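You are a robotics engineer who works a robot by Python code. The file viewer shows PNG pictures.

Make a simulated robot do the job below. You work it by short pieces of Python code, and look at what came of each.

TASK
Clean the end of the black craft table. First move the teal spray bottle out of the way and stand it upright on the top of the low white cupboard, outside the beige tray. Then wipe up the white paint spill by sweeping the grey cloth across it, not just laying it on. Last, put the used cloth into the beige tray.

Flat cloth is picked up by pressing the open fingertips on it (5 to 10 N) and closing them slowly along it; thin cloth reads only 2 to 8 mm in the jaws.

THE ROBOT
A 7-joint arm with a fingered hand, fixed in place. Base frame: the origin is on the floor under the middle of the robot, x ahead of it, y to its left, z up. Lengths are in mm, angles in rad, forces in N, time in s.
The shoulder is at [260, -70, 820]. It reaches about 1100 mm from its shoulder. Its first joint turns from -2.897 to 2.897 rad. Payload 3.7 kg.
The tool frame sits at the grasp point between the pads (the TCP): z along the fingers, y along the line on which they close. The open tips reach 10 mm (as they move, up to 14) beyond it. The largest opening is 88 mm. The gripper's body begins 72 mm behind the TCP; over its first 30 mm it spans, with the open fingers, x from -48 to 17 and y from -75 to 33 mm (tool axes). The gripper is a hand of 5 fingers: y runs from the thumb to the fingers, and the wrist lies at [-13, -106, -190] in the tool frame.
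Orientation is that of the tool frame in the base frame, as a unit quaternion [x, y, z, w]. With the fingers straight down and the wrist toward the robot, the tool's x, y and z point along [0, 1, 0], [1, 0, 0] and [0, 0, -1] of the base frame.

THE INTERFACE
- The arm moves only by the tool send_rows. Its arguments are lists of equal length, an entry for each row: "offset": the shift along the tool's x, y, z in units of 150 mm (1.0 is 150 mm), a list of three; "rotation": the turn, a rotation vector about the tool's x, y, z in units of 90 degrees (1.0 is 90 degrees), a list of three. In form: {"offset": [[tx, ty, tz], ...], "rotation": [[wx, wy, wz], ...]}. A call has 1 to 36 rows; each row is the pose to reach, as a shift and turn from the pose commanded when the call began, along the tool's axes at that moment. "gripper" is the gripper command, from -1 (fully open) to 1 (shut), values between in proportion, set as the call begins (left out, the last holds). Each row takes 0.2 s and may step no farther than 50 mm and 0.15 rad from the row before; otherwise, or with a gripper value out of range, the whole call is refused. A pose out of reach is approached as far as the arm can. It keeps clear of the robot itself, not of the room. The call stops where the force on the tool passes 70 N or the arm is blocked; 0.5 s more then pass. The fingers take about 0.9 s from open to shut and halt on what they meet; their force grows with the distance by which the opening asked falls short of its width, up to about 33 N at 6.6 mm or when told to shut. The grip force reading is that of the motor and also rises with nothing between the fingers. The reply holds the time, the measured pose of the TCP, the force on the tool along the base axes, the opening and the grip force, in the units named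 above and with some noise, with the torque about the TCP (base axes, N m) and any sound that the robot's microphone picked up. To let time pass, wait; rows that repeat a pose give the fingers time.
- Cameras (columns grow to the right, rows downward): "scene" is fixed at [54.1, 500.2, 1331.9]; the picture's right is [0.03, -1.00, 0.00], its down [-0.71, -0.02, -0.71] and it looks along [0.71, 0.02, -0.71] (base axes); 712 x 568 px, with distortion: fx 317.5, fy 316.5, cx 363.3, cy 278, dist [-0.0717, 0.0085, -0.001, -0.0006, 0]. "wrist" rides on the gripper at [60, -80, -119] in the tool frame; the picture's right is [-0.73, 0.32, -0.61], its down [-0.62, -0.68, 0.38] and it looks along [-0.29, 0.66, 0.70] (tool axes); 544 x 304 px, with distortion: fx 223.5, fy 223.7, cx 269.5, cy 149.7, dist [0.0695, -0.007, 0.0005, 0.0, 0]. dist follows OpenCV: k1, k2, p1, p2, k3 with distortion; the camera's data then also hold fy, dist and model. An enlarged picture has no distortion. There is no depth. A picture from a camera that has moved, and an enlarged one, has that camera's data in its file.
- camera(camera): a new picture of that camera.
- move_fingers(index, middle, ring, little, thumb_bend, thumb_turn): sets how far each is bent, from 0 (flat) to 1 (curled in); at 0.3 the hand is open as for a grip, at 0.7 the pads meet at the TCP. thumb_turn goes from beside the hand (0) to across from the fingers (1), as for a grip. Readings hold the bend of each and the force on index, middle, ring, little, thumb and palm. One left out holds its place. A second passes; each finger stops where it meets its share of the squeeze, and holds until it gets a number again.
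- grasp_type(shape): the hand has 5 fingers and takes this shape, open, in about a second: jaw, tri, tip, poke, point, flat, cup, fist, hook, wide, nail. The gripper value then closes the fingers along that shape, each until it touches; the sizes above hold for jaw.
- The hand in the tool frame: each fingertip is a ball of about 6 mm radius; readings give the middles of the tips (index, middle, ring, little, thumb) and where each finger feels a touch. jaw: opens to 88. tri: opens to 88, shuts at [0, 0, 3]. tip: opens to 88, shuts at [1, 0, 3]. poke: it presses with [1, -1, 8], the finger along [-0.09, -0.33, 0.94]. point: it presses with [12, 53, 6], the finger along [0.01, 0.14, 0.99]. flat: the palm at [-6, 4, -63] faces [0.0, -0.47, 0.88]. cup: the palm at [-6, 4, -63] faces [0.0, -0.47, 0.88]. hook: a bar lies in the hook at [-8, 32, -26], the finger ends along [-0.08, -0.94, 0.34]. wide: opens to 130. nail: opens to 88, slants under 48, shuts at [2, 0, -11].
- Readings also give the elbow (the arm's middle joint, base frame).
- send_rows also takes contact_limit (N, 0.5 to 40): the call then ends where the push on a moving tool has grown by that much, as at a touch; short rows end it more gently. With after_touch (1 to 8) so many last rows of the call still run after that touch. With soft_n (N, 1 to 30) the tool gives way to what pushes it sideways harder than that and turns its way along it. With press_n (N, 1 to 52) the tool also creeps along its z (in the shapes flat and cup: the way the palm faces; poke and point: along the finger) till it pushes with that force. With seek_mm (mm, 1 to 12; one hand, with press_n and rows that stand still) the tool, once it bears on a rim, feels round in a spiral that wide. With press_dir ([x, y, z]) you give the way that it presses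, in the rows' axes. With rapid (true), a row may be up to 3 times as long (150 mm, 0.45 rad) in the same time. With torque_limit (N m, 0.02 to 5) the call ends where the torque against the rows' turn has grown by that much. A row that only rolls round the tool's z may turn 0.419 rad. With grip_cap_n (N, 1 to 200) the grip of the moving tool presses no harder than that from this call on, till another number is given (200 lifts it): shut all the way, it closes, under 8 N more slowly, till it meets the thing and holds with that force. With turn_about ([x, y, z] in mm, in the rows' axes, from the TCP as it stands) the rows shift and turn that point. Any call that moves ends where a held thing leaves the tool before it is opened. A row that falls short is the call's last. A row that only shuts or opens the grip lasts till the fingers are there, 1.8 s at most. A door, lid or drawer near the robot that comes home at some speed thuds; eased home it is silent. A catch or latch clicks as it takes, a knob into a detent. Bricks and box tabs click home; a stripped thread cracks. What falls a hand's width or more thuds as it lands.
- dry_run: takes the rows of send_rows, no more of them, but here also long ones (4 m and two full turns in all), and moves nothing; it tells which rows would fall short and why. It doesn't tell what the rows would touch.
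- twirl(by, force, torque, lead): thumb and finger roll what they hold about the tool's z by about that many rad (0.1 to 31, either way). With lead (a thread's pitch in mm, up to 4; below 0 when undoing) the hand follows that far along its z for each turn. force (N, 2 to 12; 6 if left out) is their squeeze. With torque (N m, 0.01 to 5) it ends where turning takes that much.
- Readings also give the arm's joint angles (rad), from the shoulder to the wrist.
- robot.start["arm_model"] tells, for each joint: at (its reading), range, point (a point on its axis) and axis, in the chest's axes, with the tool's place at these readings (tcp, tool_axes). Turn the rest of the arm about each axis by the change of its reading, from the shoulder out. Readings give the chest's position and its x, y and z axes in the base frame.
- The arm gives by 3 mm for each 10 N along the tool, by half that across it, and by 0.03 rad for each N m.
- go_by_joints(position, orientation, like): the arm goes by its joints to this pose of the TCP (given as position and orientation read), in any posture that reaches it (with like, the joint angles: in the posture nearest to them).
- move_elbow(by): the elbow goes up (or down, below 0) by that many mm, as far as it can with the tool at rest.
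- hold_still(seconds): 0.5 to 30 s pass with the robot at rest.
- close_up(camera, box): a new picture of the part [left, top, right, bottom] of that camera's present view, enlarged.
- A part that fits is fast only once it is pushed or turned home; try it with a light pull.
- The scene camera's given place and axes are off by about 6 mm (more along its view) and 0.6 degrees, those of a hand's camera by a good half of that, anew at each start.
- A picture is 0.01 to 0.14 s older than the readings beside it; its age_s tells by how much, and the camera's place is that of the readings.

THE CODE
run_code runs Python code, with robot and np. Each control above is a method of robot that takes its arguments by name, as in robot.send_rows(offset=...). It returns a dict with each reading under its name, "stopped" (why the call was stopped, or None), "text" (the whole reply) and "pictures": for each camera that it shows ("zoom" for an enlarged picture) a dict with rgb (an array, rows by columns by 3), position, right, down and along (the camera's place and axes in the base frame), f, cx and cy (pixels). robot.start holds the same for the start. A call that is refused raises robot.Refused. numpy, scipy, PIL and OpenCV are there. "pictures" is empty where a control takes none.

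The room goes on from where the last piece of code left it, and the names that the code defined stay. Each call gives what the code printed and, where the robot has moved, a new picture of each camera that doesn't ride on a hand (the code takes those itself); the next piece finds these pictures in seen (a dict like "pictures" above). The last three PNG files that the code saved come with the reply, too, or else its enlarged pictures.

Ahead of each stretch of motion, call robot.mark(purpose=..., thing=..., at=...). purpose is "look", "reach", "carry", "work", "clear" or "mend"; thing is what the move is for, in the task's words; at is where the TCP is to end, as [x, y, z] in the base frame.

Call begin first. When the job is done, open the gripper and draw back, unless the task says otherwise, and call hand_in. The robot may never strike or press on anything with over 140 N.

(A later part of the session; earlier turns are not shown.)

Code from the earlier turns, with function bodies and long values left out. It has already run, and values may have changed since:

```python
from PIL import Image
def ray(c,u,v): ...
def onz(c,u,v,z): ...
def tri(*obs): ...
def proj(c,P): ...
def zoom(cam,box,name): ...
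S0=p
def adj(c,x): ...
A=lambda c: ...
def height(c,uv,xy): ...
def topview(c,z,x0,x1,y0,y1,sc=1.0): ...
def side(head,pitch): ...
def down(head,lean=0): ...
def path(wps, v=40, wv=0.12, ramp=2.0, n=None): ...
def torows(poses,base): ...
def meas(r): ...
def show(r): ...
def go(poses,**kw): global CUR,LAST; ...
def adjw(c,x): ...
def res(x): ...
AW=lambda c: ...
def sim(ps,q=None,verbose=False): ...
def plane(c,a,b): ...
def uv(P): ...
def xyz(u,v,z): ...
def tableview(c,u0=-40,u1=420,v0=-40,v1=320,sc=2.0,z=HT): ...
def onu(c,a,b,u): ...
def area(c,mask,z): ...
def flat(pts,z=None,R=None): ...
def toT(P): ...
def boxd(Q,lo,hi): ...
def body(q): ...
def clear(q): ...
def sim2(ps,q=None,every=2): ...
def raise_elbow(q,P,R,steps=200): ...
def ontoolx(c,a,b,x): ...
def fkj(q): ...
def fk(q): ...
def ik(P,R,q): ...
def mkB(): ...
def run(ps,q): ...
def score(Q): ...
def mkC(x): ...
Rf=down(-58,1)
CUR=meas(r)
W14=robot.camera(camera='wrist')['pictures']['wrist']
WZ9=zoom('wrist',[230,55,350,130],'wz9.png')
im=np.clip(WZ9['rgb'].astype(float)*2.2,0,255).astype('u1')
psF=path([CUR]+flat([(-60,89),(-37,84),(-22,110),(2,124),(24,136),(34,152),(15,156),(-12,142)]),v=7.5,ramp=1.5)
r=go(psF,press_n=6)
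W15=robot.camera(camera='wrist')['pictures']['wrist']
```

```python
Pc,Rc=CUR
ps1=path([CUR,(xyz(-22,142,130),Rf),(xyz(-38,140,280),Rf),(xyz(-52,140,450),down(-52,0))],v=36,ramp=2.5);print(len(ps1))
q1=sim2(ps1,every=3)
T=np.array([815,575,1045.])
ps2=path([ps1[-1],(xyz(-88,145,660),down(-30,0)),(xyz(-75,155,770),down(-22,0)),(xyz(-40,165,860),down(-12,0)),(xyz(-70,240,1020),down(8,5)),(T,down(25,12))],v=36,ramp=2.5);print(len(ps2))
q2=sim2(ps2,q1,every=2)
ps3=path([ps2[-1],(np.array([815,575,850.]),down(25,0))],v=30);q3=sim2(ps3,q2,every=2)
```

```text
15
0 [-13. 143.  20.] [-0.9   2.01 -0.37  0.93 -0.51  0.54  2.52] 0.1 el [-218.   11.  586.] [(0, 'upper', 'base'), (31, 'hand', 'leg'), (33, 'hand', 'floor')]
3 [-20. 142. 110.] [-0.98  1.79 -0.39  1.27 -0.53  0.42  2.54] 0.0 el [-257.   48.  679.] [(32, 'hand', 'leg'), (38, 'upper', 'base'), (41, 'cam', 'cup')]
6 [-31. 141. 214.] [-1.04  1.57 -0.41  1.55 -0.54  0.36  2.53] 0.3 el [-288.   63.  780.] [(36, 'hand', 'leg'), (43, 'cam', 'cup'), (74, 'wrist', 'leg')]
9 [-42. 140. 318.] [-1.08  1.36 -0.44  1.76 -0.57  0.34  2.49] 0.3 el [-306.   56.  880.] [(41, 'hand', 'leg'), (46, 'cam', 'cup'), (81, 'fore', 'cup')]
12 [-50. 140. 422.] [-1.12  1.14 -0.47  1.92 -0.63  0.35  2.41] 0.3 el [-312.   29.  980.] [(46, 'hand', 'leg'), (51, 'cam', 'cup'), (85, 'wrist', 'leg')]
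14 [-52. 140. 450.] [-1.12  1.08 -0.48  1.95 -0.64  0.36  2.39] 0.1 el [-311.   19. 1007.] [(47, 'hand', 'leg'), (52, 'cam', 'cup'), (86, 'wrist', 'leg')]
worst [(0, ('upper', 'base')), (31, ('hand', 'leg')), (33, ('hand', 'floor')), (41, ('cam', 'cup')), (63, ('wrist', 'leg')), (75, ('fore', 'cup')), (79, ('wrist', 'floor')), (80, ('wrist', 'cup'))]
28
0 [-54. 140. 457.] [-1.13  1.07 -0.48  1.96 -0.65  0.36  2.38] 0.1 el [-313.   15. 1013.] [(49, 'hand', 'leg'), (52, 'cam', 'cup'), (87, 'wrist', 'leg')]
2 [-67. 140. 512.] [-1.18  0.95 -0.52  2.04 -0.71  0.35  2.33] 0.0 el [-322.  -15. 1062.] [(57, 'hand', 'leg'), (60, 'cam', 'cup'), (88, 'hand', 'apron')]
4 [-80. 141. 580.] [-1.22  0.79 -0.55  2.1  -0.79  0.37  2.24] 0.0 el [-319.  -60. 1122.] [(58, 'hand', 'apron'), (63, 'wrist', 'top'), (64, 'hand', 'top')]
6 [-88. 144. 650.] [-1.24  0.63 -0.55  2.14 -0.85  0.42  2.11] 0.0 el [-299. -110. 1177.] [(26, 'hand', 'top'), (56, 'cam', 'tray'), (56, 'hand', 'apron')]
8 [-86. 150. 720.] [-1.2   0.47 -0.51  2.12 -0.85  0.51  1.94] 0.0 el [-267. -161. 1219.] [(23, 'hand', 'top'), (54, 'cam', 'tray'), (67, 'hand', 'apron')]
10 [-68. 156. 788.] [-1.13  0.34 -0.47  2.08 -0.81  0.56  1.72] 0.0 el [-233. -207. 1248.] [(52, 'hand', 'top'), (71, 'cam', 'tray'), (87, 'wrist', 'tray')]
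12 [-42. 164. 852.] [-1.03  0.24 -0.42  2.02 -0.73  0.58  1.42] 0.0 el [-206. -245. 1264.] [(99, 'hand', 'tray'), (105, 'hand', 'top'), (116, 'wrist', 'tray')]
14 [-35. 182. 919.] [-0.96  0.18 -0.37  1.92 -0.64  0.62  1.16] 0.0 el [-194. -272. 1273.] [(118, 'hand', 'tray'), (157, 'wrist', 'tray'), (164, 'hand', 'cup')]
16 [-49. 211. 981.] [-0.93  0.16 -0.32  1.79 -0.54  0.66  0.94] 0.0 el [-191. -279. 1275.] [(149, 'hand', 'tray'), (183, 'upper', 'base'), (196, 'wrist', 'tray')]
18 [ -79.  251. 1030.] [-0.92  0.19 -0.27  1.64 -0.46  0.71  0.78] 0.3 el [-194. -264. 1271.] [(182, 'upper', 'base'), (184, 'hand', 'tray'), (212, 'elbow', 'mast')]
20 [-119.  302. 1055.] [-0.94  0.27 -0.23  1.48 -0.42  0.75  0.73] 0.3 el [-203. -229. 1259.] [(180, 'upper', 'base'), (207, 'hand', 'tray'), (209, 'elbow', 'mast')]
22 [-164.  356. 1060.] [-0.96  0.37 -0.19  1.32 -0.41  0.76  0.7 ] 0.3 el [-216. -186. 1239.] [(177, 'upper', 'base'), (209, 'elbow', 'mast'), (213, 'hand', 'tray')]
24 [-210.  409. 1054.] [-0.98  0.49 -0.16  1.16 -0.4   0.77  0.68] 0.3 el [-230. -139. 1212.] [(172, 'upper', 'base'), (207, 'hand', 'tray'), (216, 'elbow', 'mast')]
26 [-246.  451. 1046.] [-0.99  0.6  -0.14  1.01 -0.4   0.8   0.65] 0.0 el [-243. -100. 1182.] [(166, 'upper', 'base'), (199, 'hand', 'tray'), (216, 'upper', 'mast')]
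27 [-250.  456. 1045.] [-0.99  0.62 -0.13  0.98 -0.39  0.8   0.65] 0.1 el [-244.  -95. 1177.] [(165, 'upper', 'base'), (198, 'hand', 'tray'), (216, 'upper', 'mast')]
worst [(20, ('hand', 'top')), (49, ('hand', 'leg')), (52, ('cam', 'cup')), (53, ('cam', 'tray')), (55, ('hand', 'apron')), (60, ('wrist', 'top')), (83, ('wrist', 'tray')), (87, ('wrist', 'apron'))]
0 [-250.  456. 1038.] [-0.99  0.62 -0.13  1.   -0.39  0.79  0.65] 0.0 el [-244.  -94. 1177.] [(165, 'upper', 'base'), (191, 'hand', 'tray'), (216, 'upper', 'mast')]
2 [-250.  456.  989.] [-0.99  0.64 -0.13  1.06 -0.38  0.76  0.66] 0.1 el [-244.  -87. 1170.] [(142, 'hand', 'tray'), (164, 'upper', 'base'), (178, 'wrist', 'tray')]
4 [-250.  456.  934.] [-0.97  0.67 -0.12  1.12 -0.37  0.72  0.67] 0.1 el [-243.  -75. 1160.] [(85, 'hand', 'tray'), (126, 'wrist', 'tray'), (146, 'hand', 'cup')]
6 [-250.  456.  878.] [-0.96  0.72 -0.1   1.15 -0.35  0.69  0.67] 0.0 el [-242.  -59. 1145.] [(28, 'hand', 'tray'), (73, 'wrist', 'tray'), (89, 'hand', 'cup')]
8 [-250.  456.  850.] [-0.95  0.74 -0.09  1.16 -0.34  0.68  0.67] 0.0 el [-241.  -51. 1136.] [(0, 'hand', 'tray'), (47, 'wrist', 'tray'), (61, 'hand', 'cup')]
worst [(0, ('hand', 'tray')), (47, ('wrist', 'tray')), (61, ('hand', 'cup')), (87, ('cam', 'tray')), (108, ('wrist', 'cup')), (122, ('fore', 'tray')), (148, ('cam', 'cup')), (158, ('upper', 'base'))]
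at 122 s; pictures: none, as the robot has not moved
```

```python
robot.mark(purpose='carry',thing='grey cloth',at=[815,575,850])
r=go(ps1);print(toT(np.array(r['position'])),toT(np.array(r['elbow'])),r['fingertips'])
W16=robot.camera(camera='wrist')['pictures']['wrist'];Image.fromarray(np.clip(W16['rgb']*1.4,0,255).astype('u1')).resize((1088,608)).save('w.png')
Z36=zoom('scene',[395,355,475,419],'z36.png')
Z37=zoom('scene',[385,270,525,382],'z37.png')
```

```text
{'stopped': None, 'time': 125.4, 'position': [731.4, 209.5, 446.7], 'orientation': [0.946, 0.324, -0.005, 0.001], 'force': [0.2, -0.3, 0.0], 'wrist_torque': [-0.04, -0.01, 0.0], 'width': 0.0, 'grip_force': 29.9, 'finger forces': [0.0, 0.0, 0.1, 0.0, 0.1, 0.0], 'joint angles': [-1.124, 1.084, -0.482, 1.955, -0.623, 0.36, 2.368], 'elbow': [464.5, 311.3, 1003.3]}
[[-51.124 138.595 446.7  ]] [[-311.834   21.851 1003.3  ]] [[4.5, -2.0, 0.8], [-10.0, -1.8, 3.0], [-22.8, -2.7, 0.0], [-35.7, -0.4, -9.2], [-1.5, -19.3, 1.1]]
at 126 s; pictures: scene, w.png, z36.png, z37.png
```

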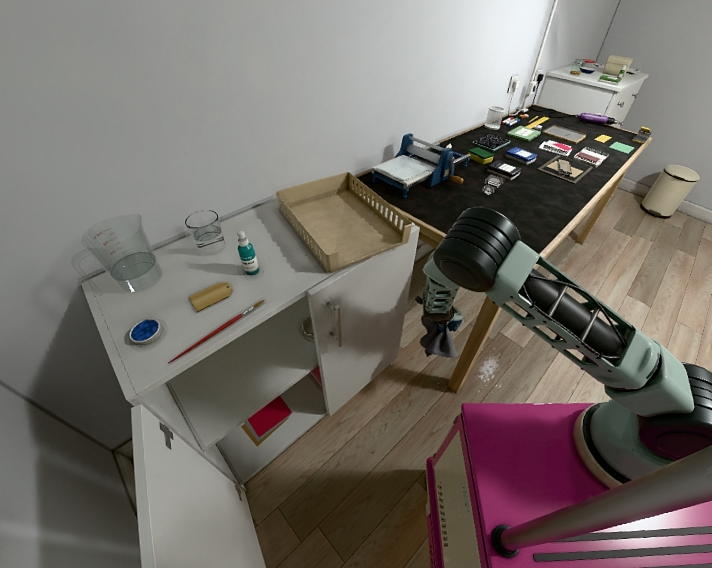

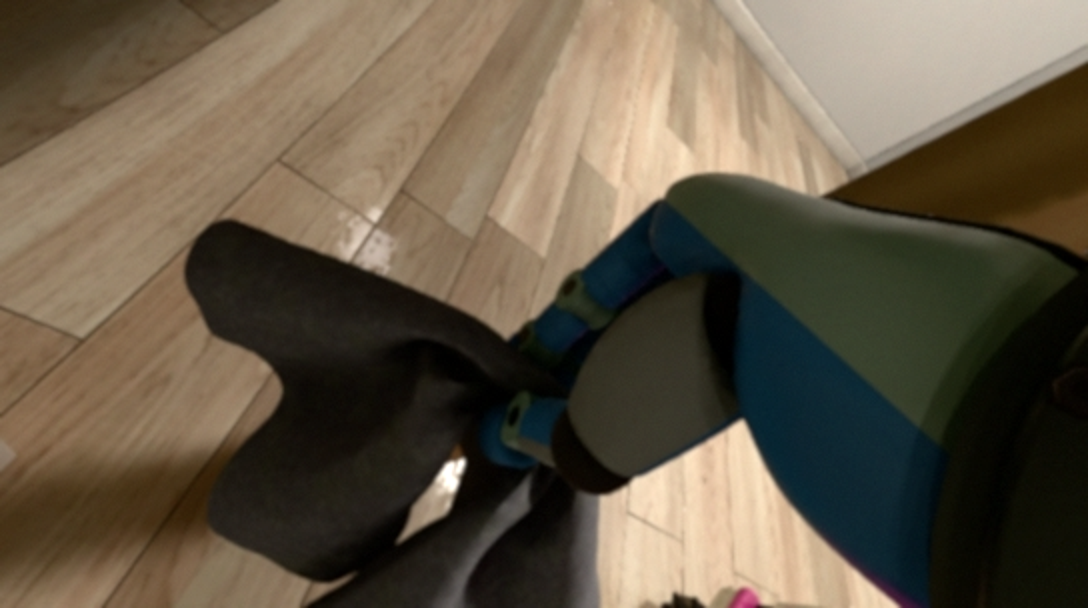

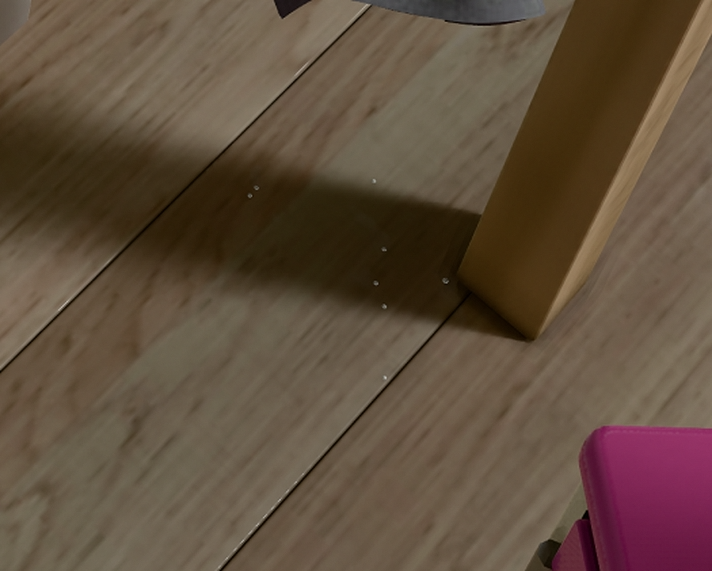

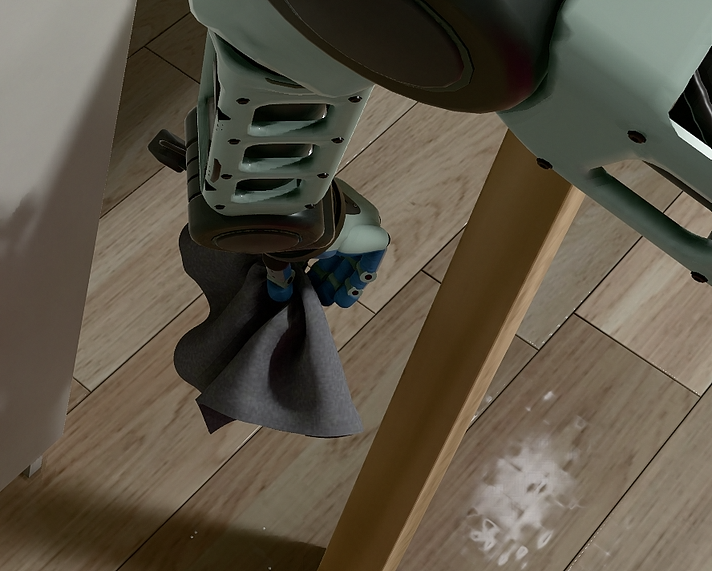

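```python
CUR=meas(r)
T=np.array([822,570,1035.])
ps2=path([CUR,(xyz(-88,145,660),down(-30,0)),(xyz(-76,156,770),down(-22,0)),(xyz(-38,165,855),down(-14,0)),(xyz(-62,235,1020),down(2,4)),(T,down(15,8))],v=36,ramp=2.5);print(len(ps2))
q2=sim2(ps2,every=0);print(q2.round(2))
d=robot.dry_run(**torows(ps2,CUR))['text'];print(d)
if d.startswith('every'):
    r=go(ps2);print(r['fingertips'])
    W17=robot.camera(camera='wrist')['pictures']['wrist'];Image.fromarray(W17['rgb']).resize((1088,608)).save('w.png')
    Z38=zoom('scene',[235,95,455,285],'z38.png')
```

```text
28
worst [(21, ('hand', 'top')), (47, ('hand', 'leg')), (52, ('cam', 'cup')), (53, ('cam', 'tray')), (54, ('hand', 'apron')), (59, ('wrist', 'top')), (82, ('wrist', 'tray')), (86, ('wrist', 'apron'))]
[-1.01  0.68 -0.18  0.87 -0.4   0.98  0.77]
every row is in reach
fingertips at the last pose, as now bent (base frame): [[814.0, 571.0, 1036.0], [819.0, 557.0, 1034.0], [822.0, 544.0, 1037.0], [826.0, 532.0, 1047.0], [800.0, 561.0, 1034.0]]
{'stopped': None, 'time': 132.9, 'position': [818.0, 567.2, 1037.3], 'orientation': [0.608, 0.791, 0.058, 0.041], 'force': [0.4, -0.1, 0.7], 'wrist_torque': [-0.01, 0.01, -0.04], 'width': 0.0, 'grip_force': 30.6, 'finger forces': [0.0, 0.1, 0.0, 0.1, 0.0, 0.0], 'joint angles': [-1.009, 0.661, -0.157, 0.899, -0.426, 0.969, 0.789], 'elbow': [434.2, 196.5, 1166.3]}
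[[5.7, -1.1, 2.0], [-9.2, -3.4, 1.6], [-22.8, -2.7, 0.0], [-35.7, -0.4, -9.2], [5.7, -17.6, 2.5]]
at 134 s; pictures: scene, w.png, z38.png
```

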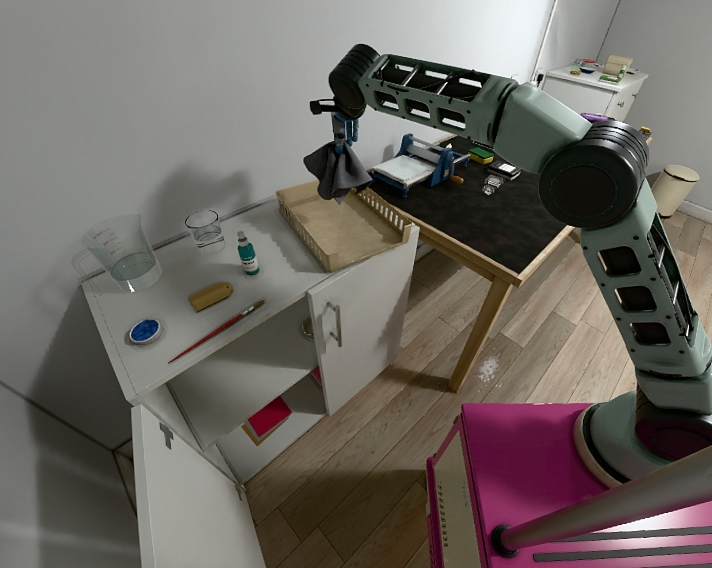

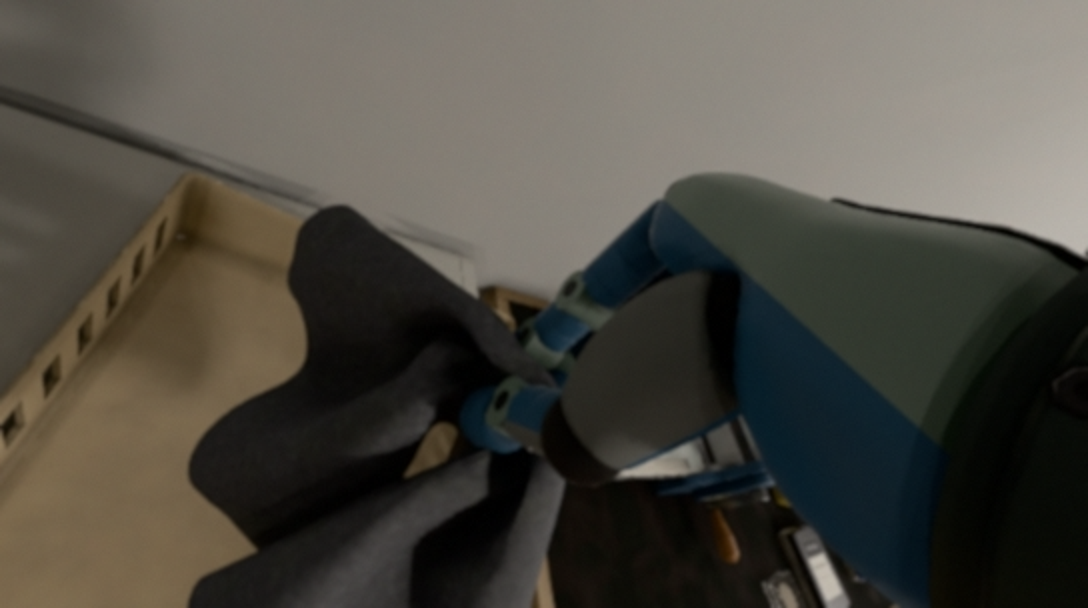

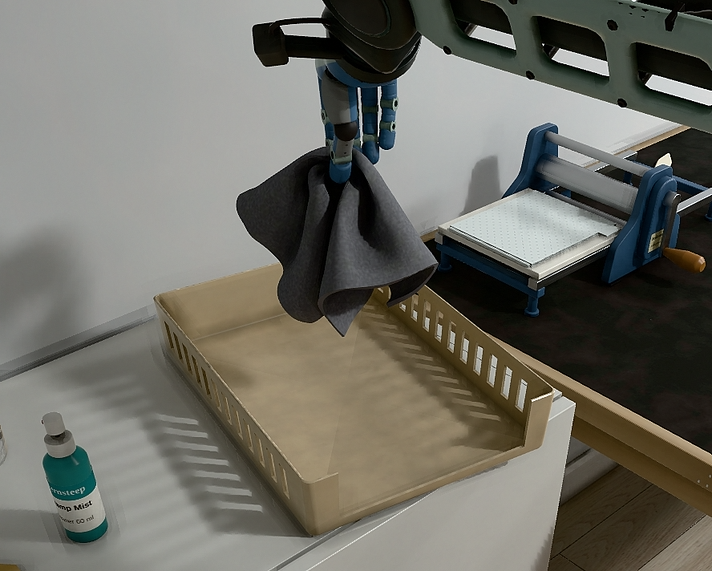

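```python
CUR=meas(r)
E=np.array([830,577,840.])
robot.mark(purpose='carry',thing='grey cloth',at=E.tolist())
ps=path([CUR,(E,down(15,2))],v=22,ramp=2.5)
r=go(ps);print(r['fingertips'])
Z39=zoom('scene',[260,140,440,290],'z39.png')
```

```text
{'stopped': None, 'time': 136.9, 'position': [831.4, 576.6, 840.1], 'orientation': [0.606, 0.795, 0.016, 0.013], 'force': [0.7, 0.7, 0.3], 'wrist_torque': [0.01, -0.06, 0.0], 'width': 0.0, 'grip_force': 29.8, 'finger forces': [0.1, 0.0, 0.1, 0.0, 0.0, 0.0], 'joint angles': [-1.005, 0.782, -0.171, 1.129, -0.428, 0.717, 0.899], 'elbow': [458.8, 226.6, 1121.7]}
[[5.1, -1.6, 2.1], [-8.8, -4.4, 2.3], [-22.8, -2.7, 0.0], [-35.7, -0.4, -9.2], [5.7, -17.6, 2.5]]
at 137 s; pictures: scene, z39.png
```

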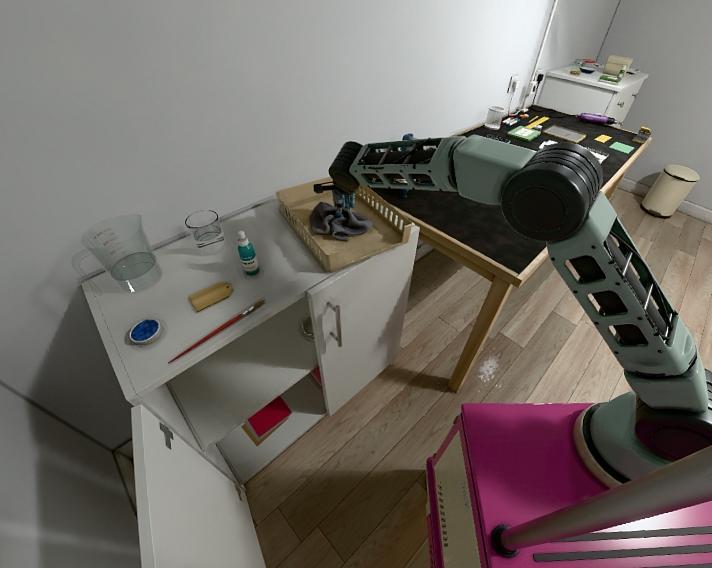

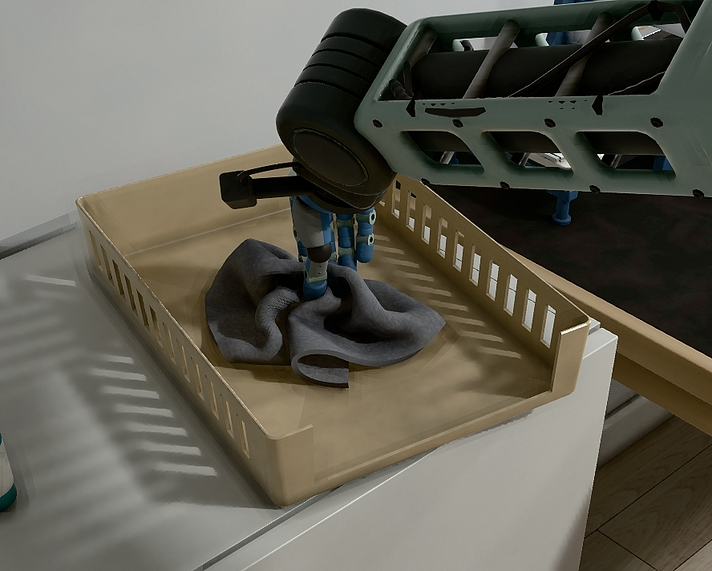

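```python
CUR=meas(r);Pc,Rc=CUR
E=np.array([735,455,1060.])
robot.mark(purpose='clear',thing='grey cloth',at=E.tolist())
ps=[(Pc+[0,0,d],Rc) for d in(0,2,6)]+path([(Pc+[0,0,6],Rc),(Pc+[-6,-6,100],Rc),(E,down(20,3))],v=32,ramp=2.5)
sim2(ps,every=0)
r=go(ps,gripper=-1)
Z40=zoom('scene',[170,150,440,366],'z40.png')
Z41=zoom('scene',[430,190,570,302],'z41.png')
Z42=zoom('scene',[385,330,505,426],'z42.png')
```

```text
worst [(-9, ('hand', 'tray')), (35, ('wrist', 'tray')), (52, ('hand', 'cup')), (74, ('cam', 'tray')), (96, ('wrist', 'cup')), (107, ('fore', 'tray')), (135, ('cam', 'cup')), (155, ('upper', 'base'))]
{'stopped': None, 'time': 145.8, 'position': [734.8, 455.2, 1061.3], 'orientation': [0.574, 0.818, 0.021, 0.015], 'force': [-0.2, 0.1, 0.2], 'wrist_torque': [0.0, -0.02, 0.02], 'width': 82.5, 'grip_force': 0.2, 'finger forces': [0.0, 0.0, 0.0, 0.0, 0.0, 0.1], 'joint angles': [-0.99, 0.316, -0.11, 1.367, -0.401, 0.883, 0.71], 'elbow': [365.7, 83.3, 1249.8]}
at 146 s; pictures: scene, z40.png, z41.png, z42.png
```

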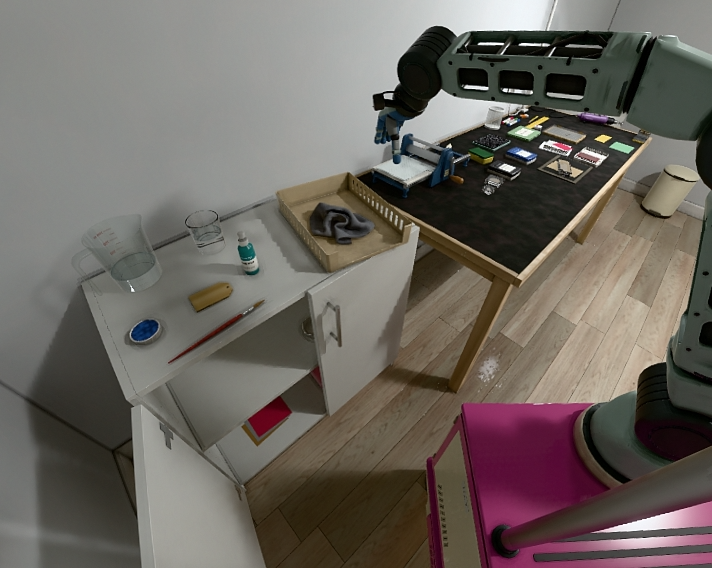

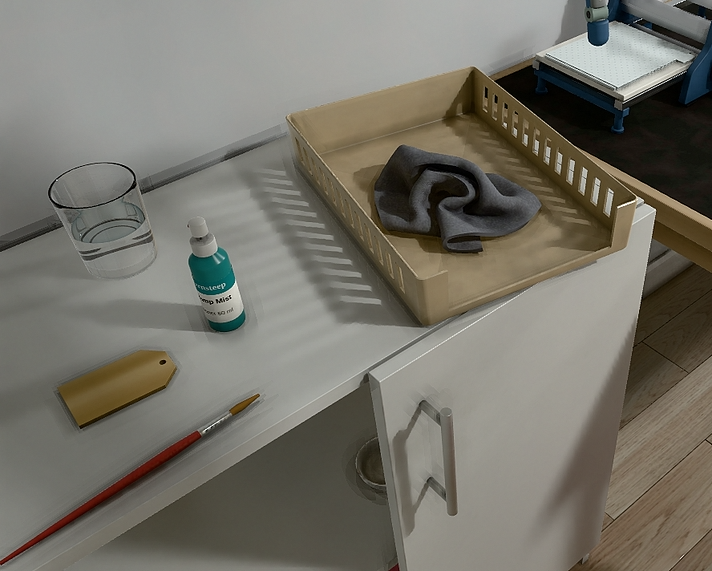

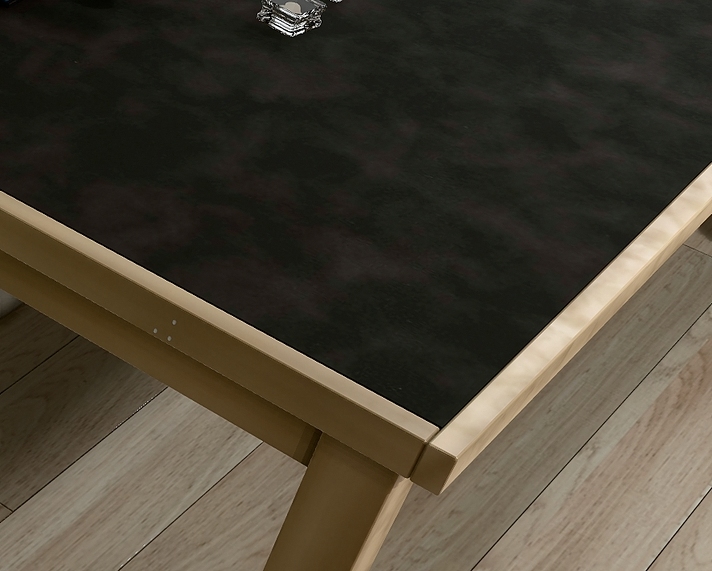

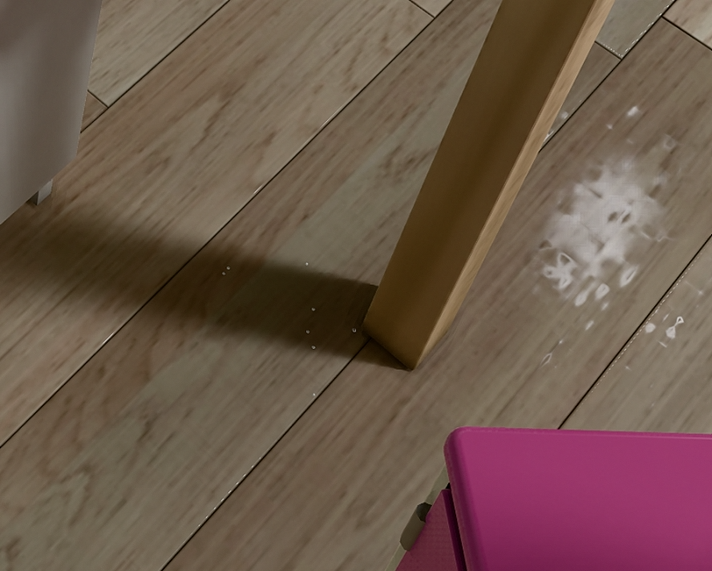

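```python
a=S0['rgb'].astype(float);b=robot.camera(camera='scene')['pictures']['scene']['rgb'].astype(float)
b*=np.median(a[300:560,20:400])/np.median(b[300:560,20:400])
Image.fromarray(np.clip(np.abs(a-b)*3,0,255).astype('u1')).resize((1068,852)).save('diff.png')
```

```text
at 146 s; pictures: diff.png
```

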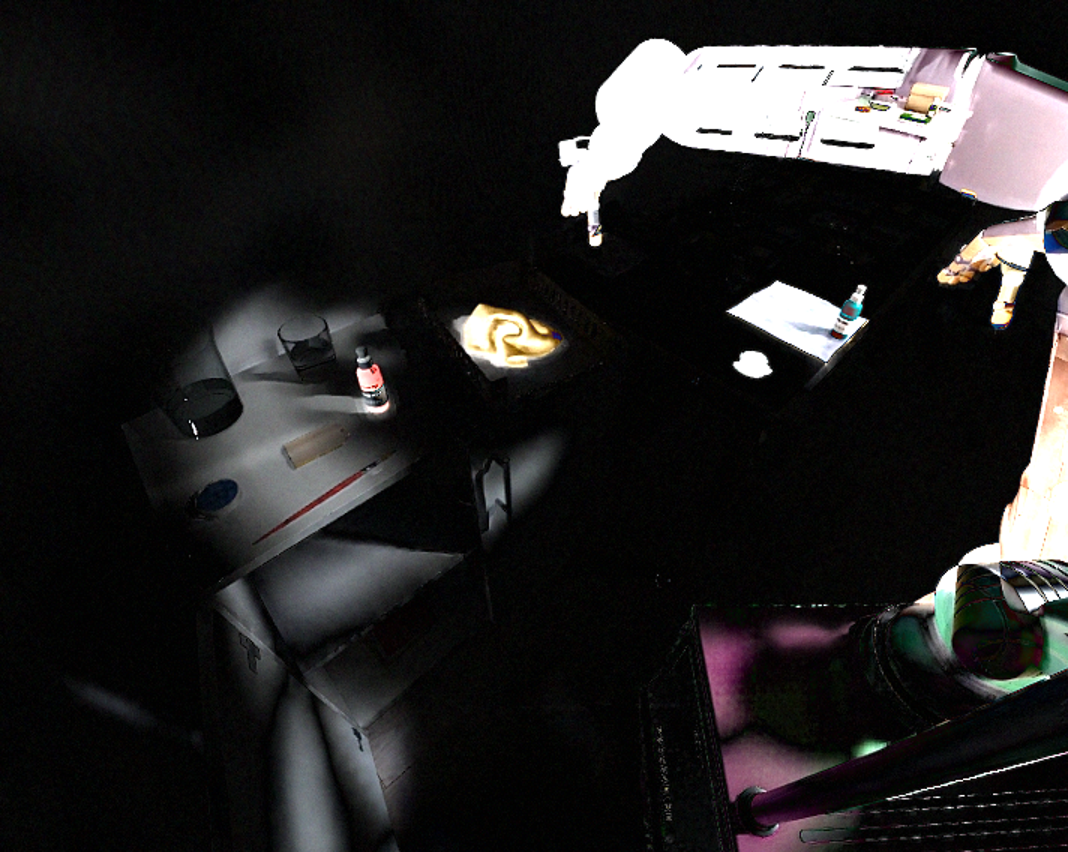

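Request:
hand_in()

```text
Handed in.
```

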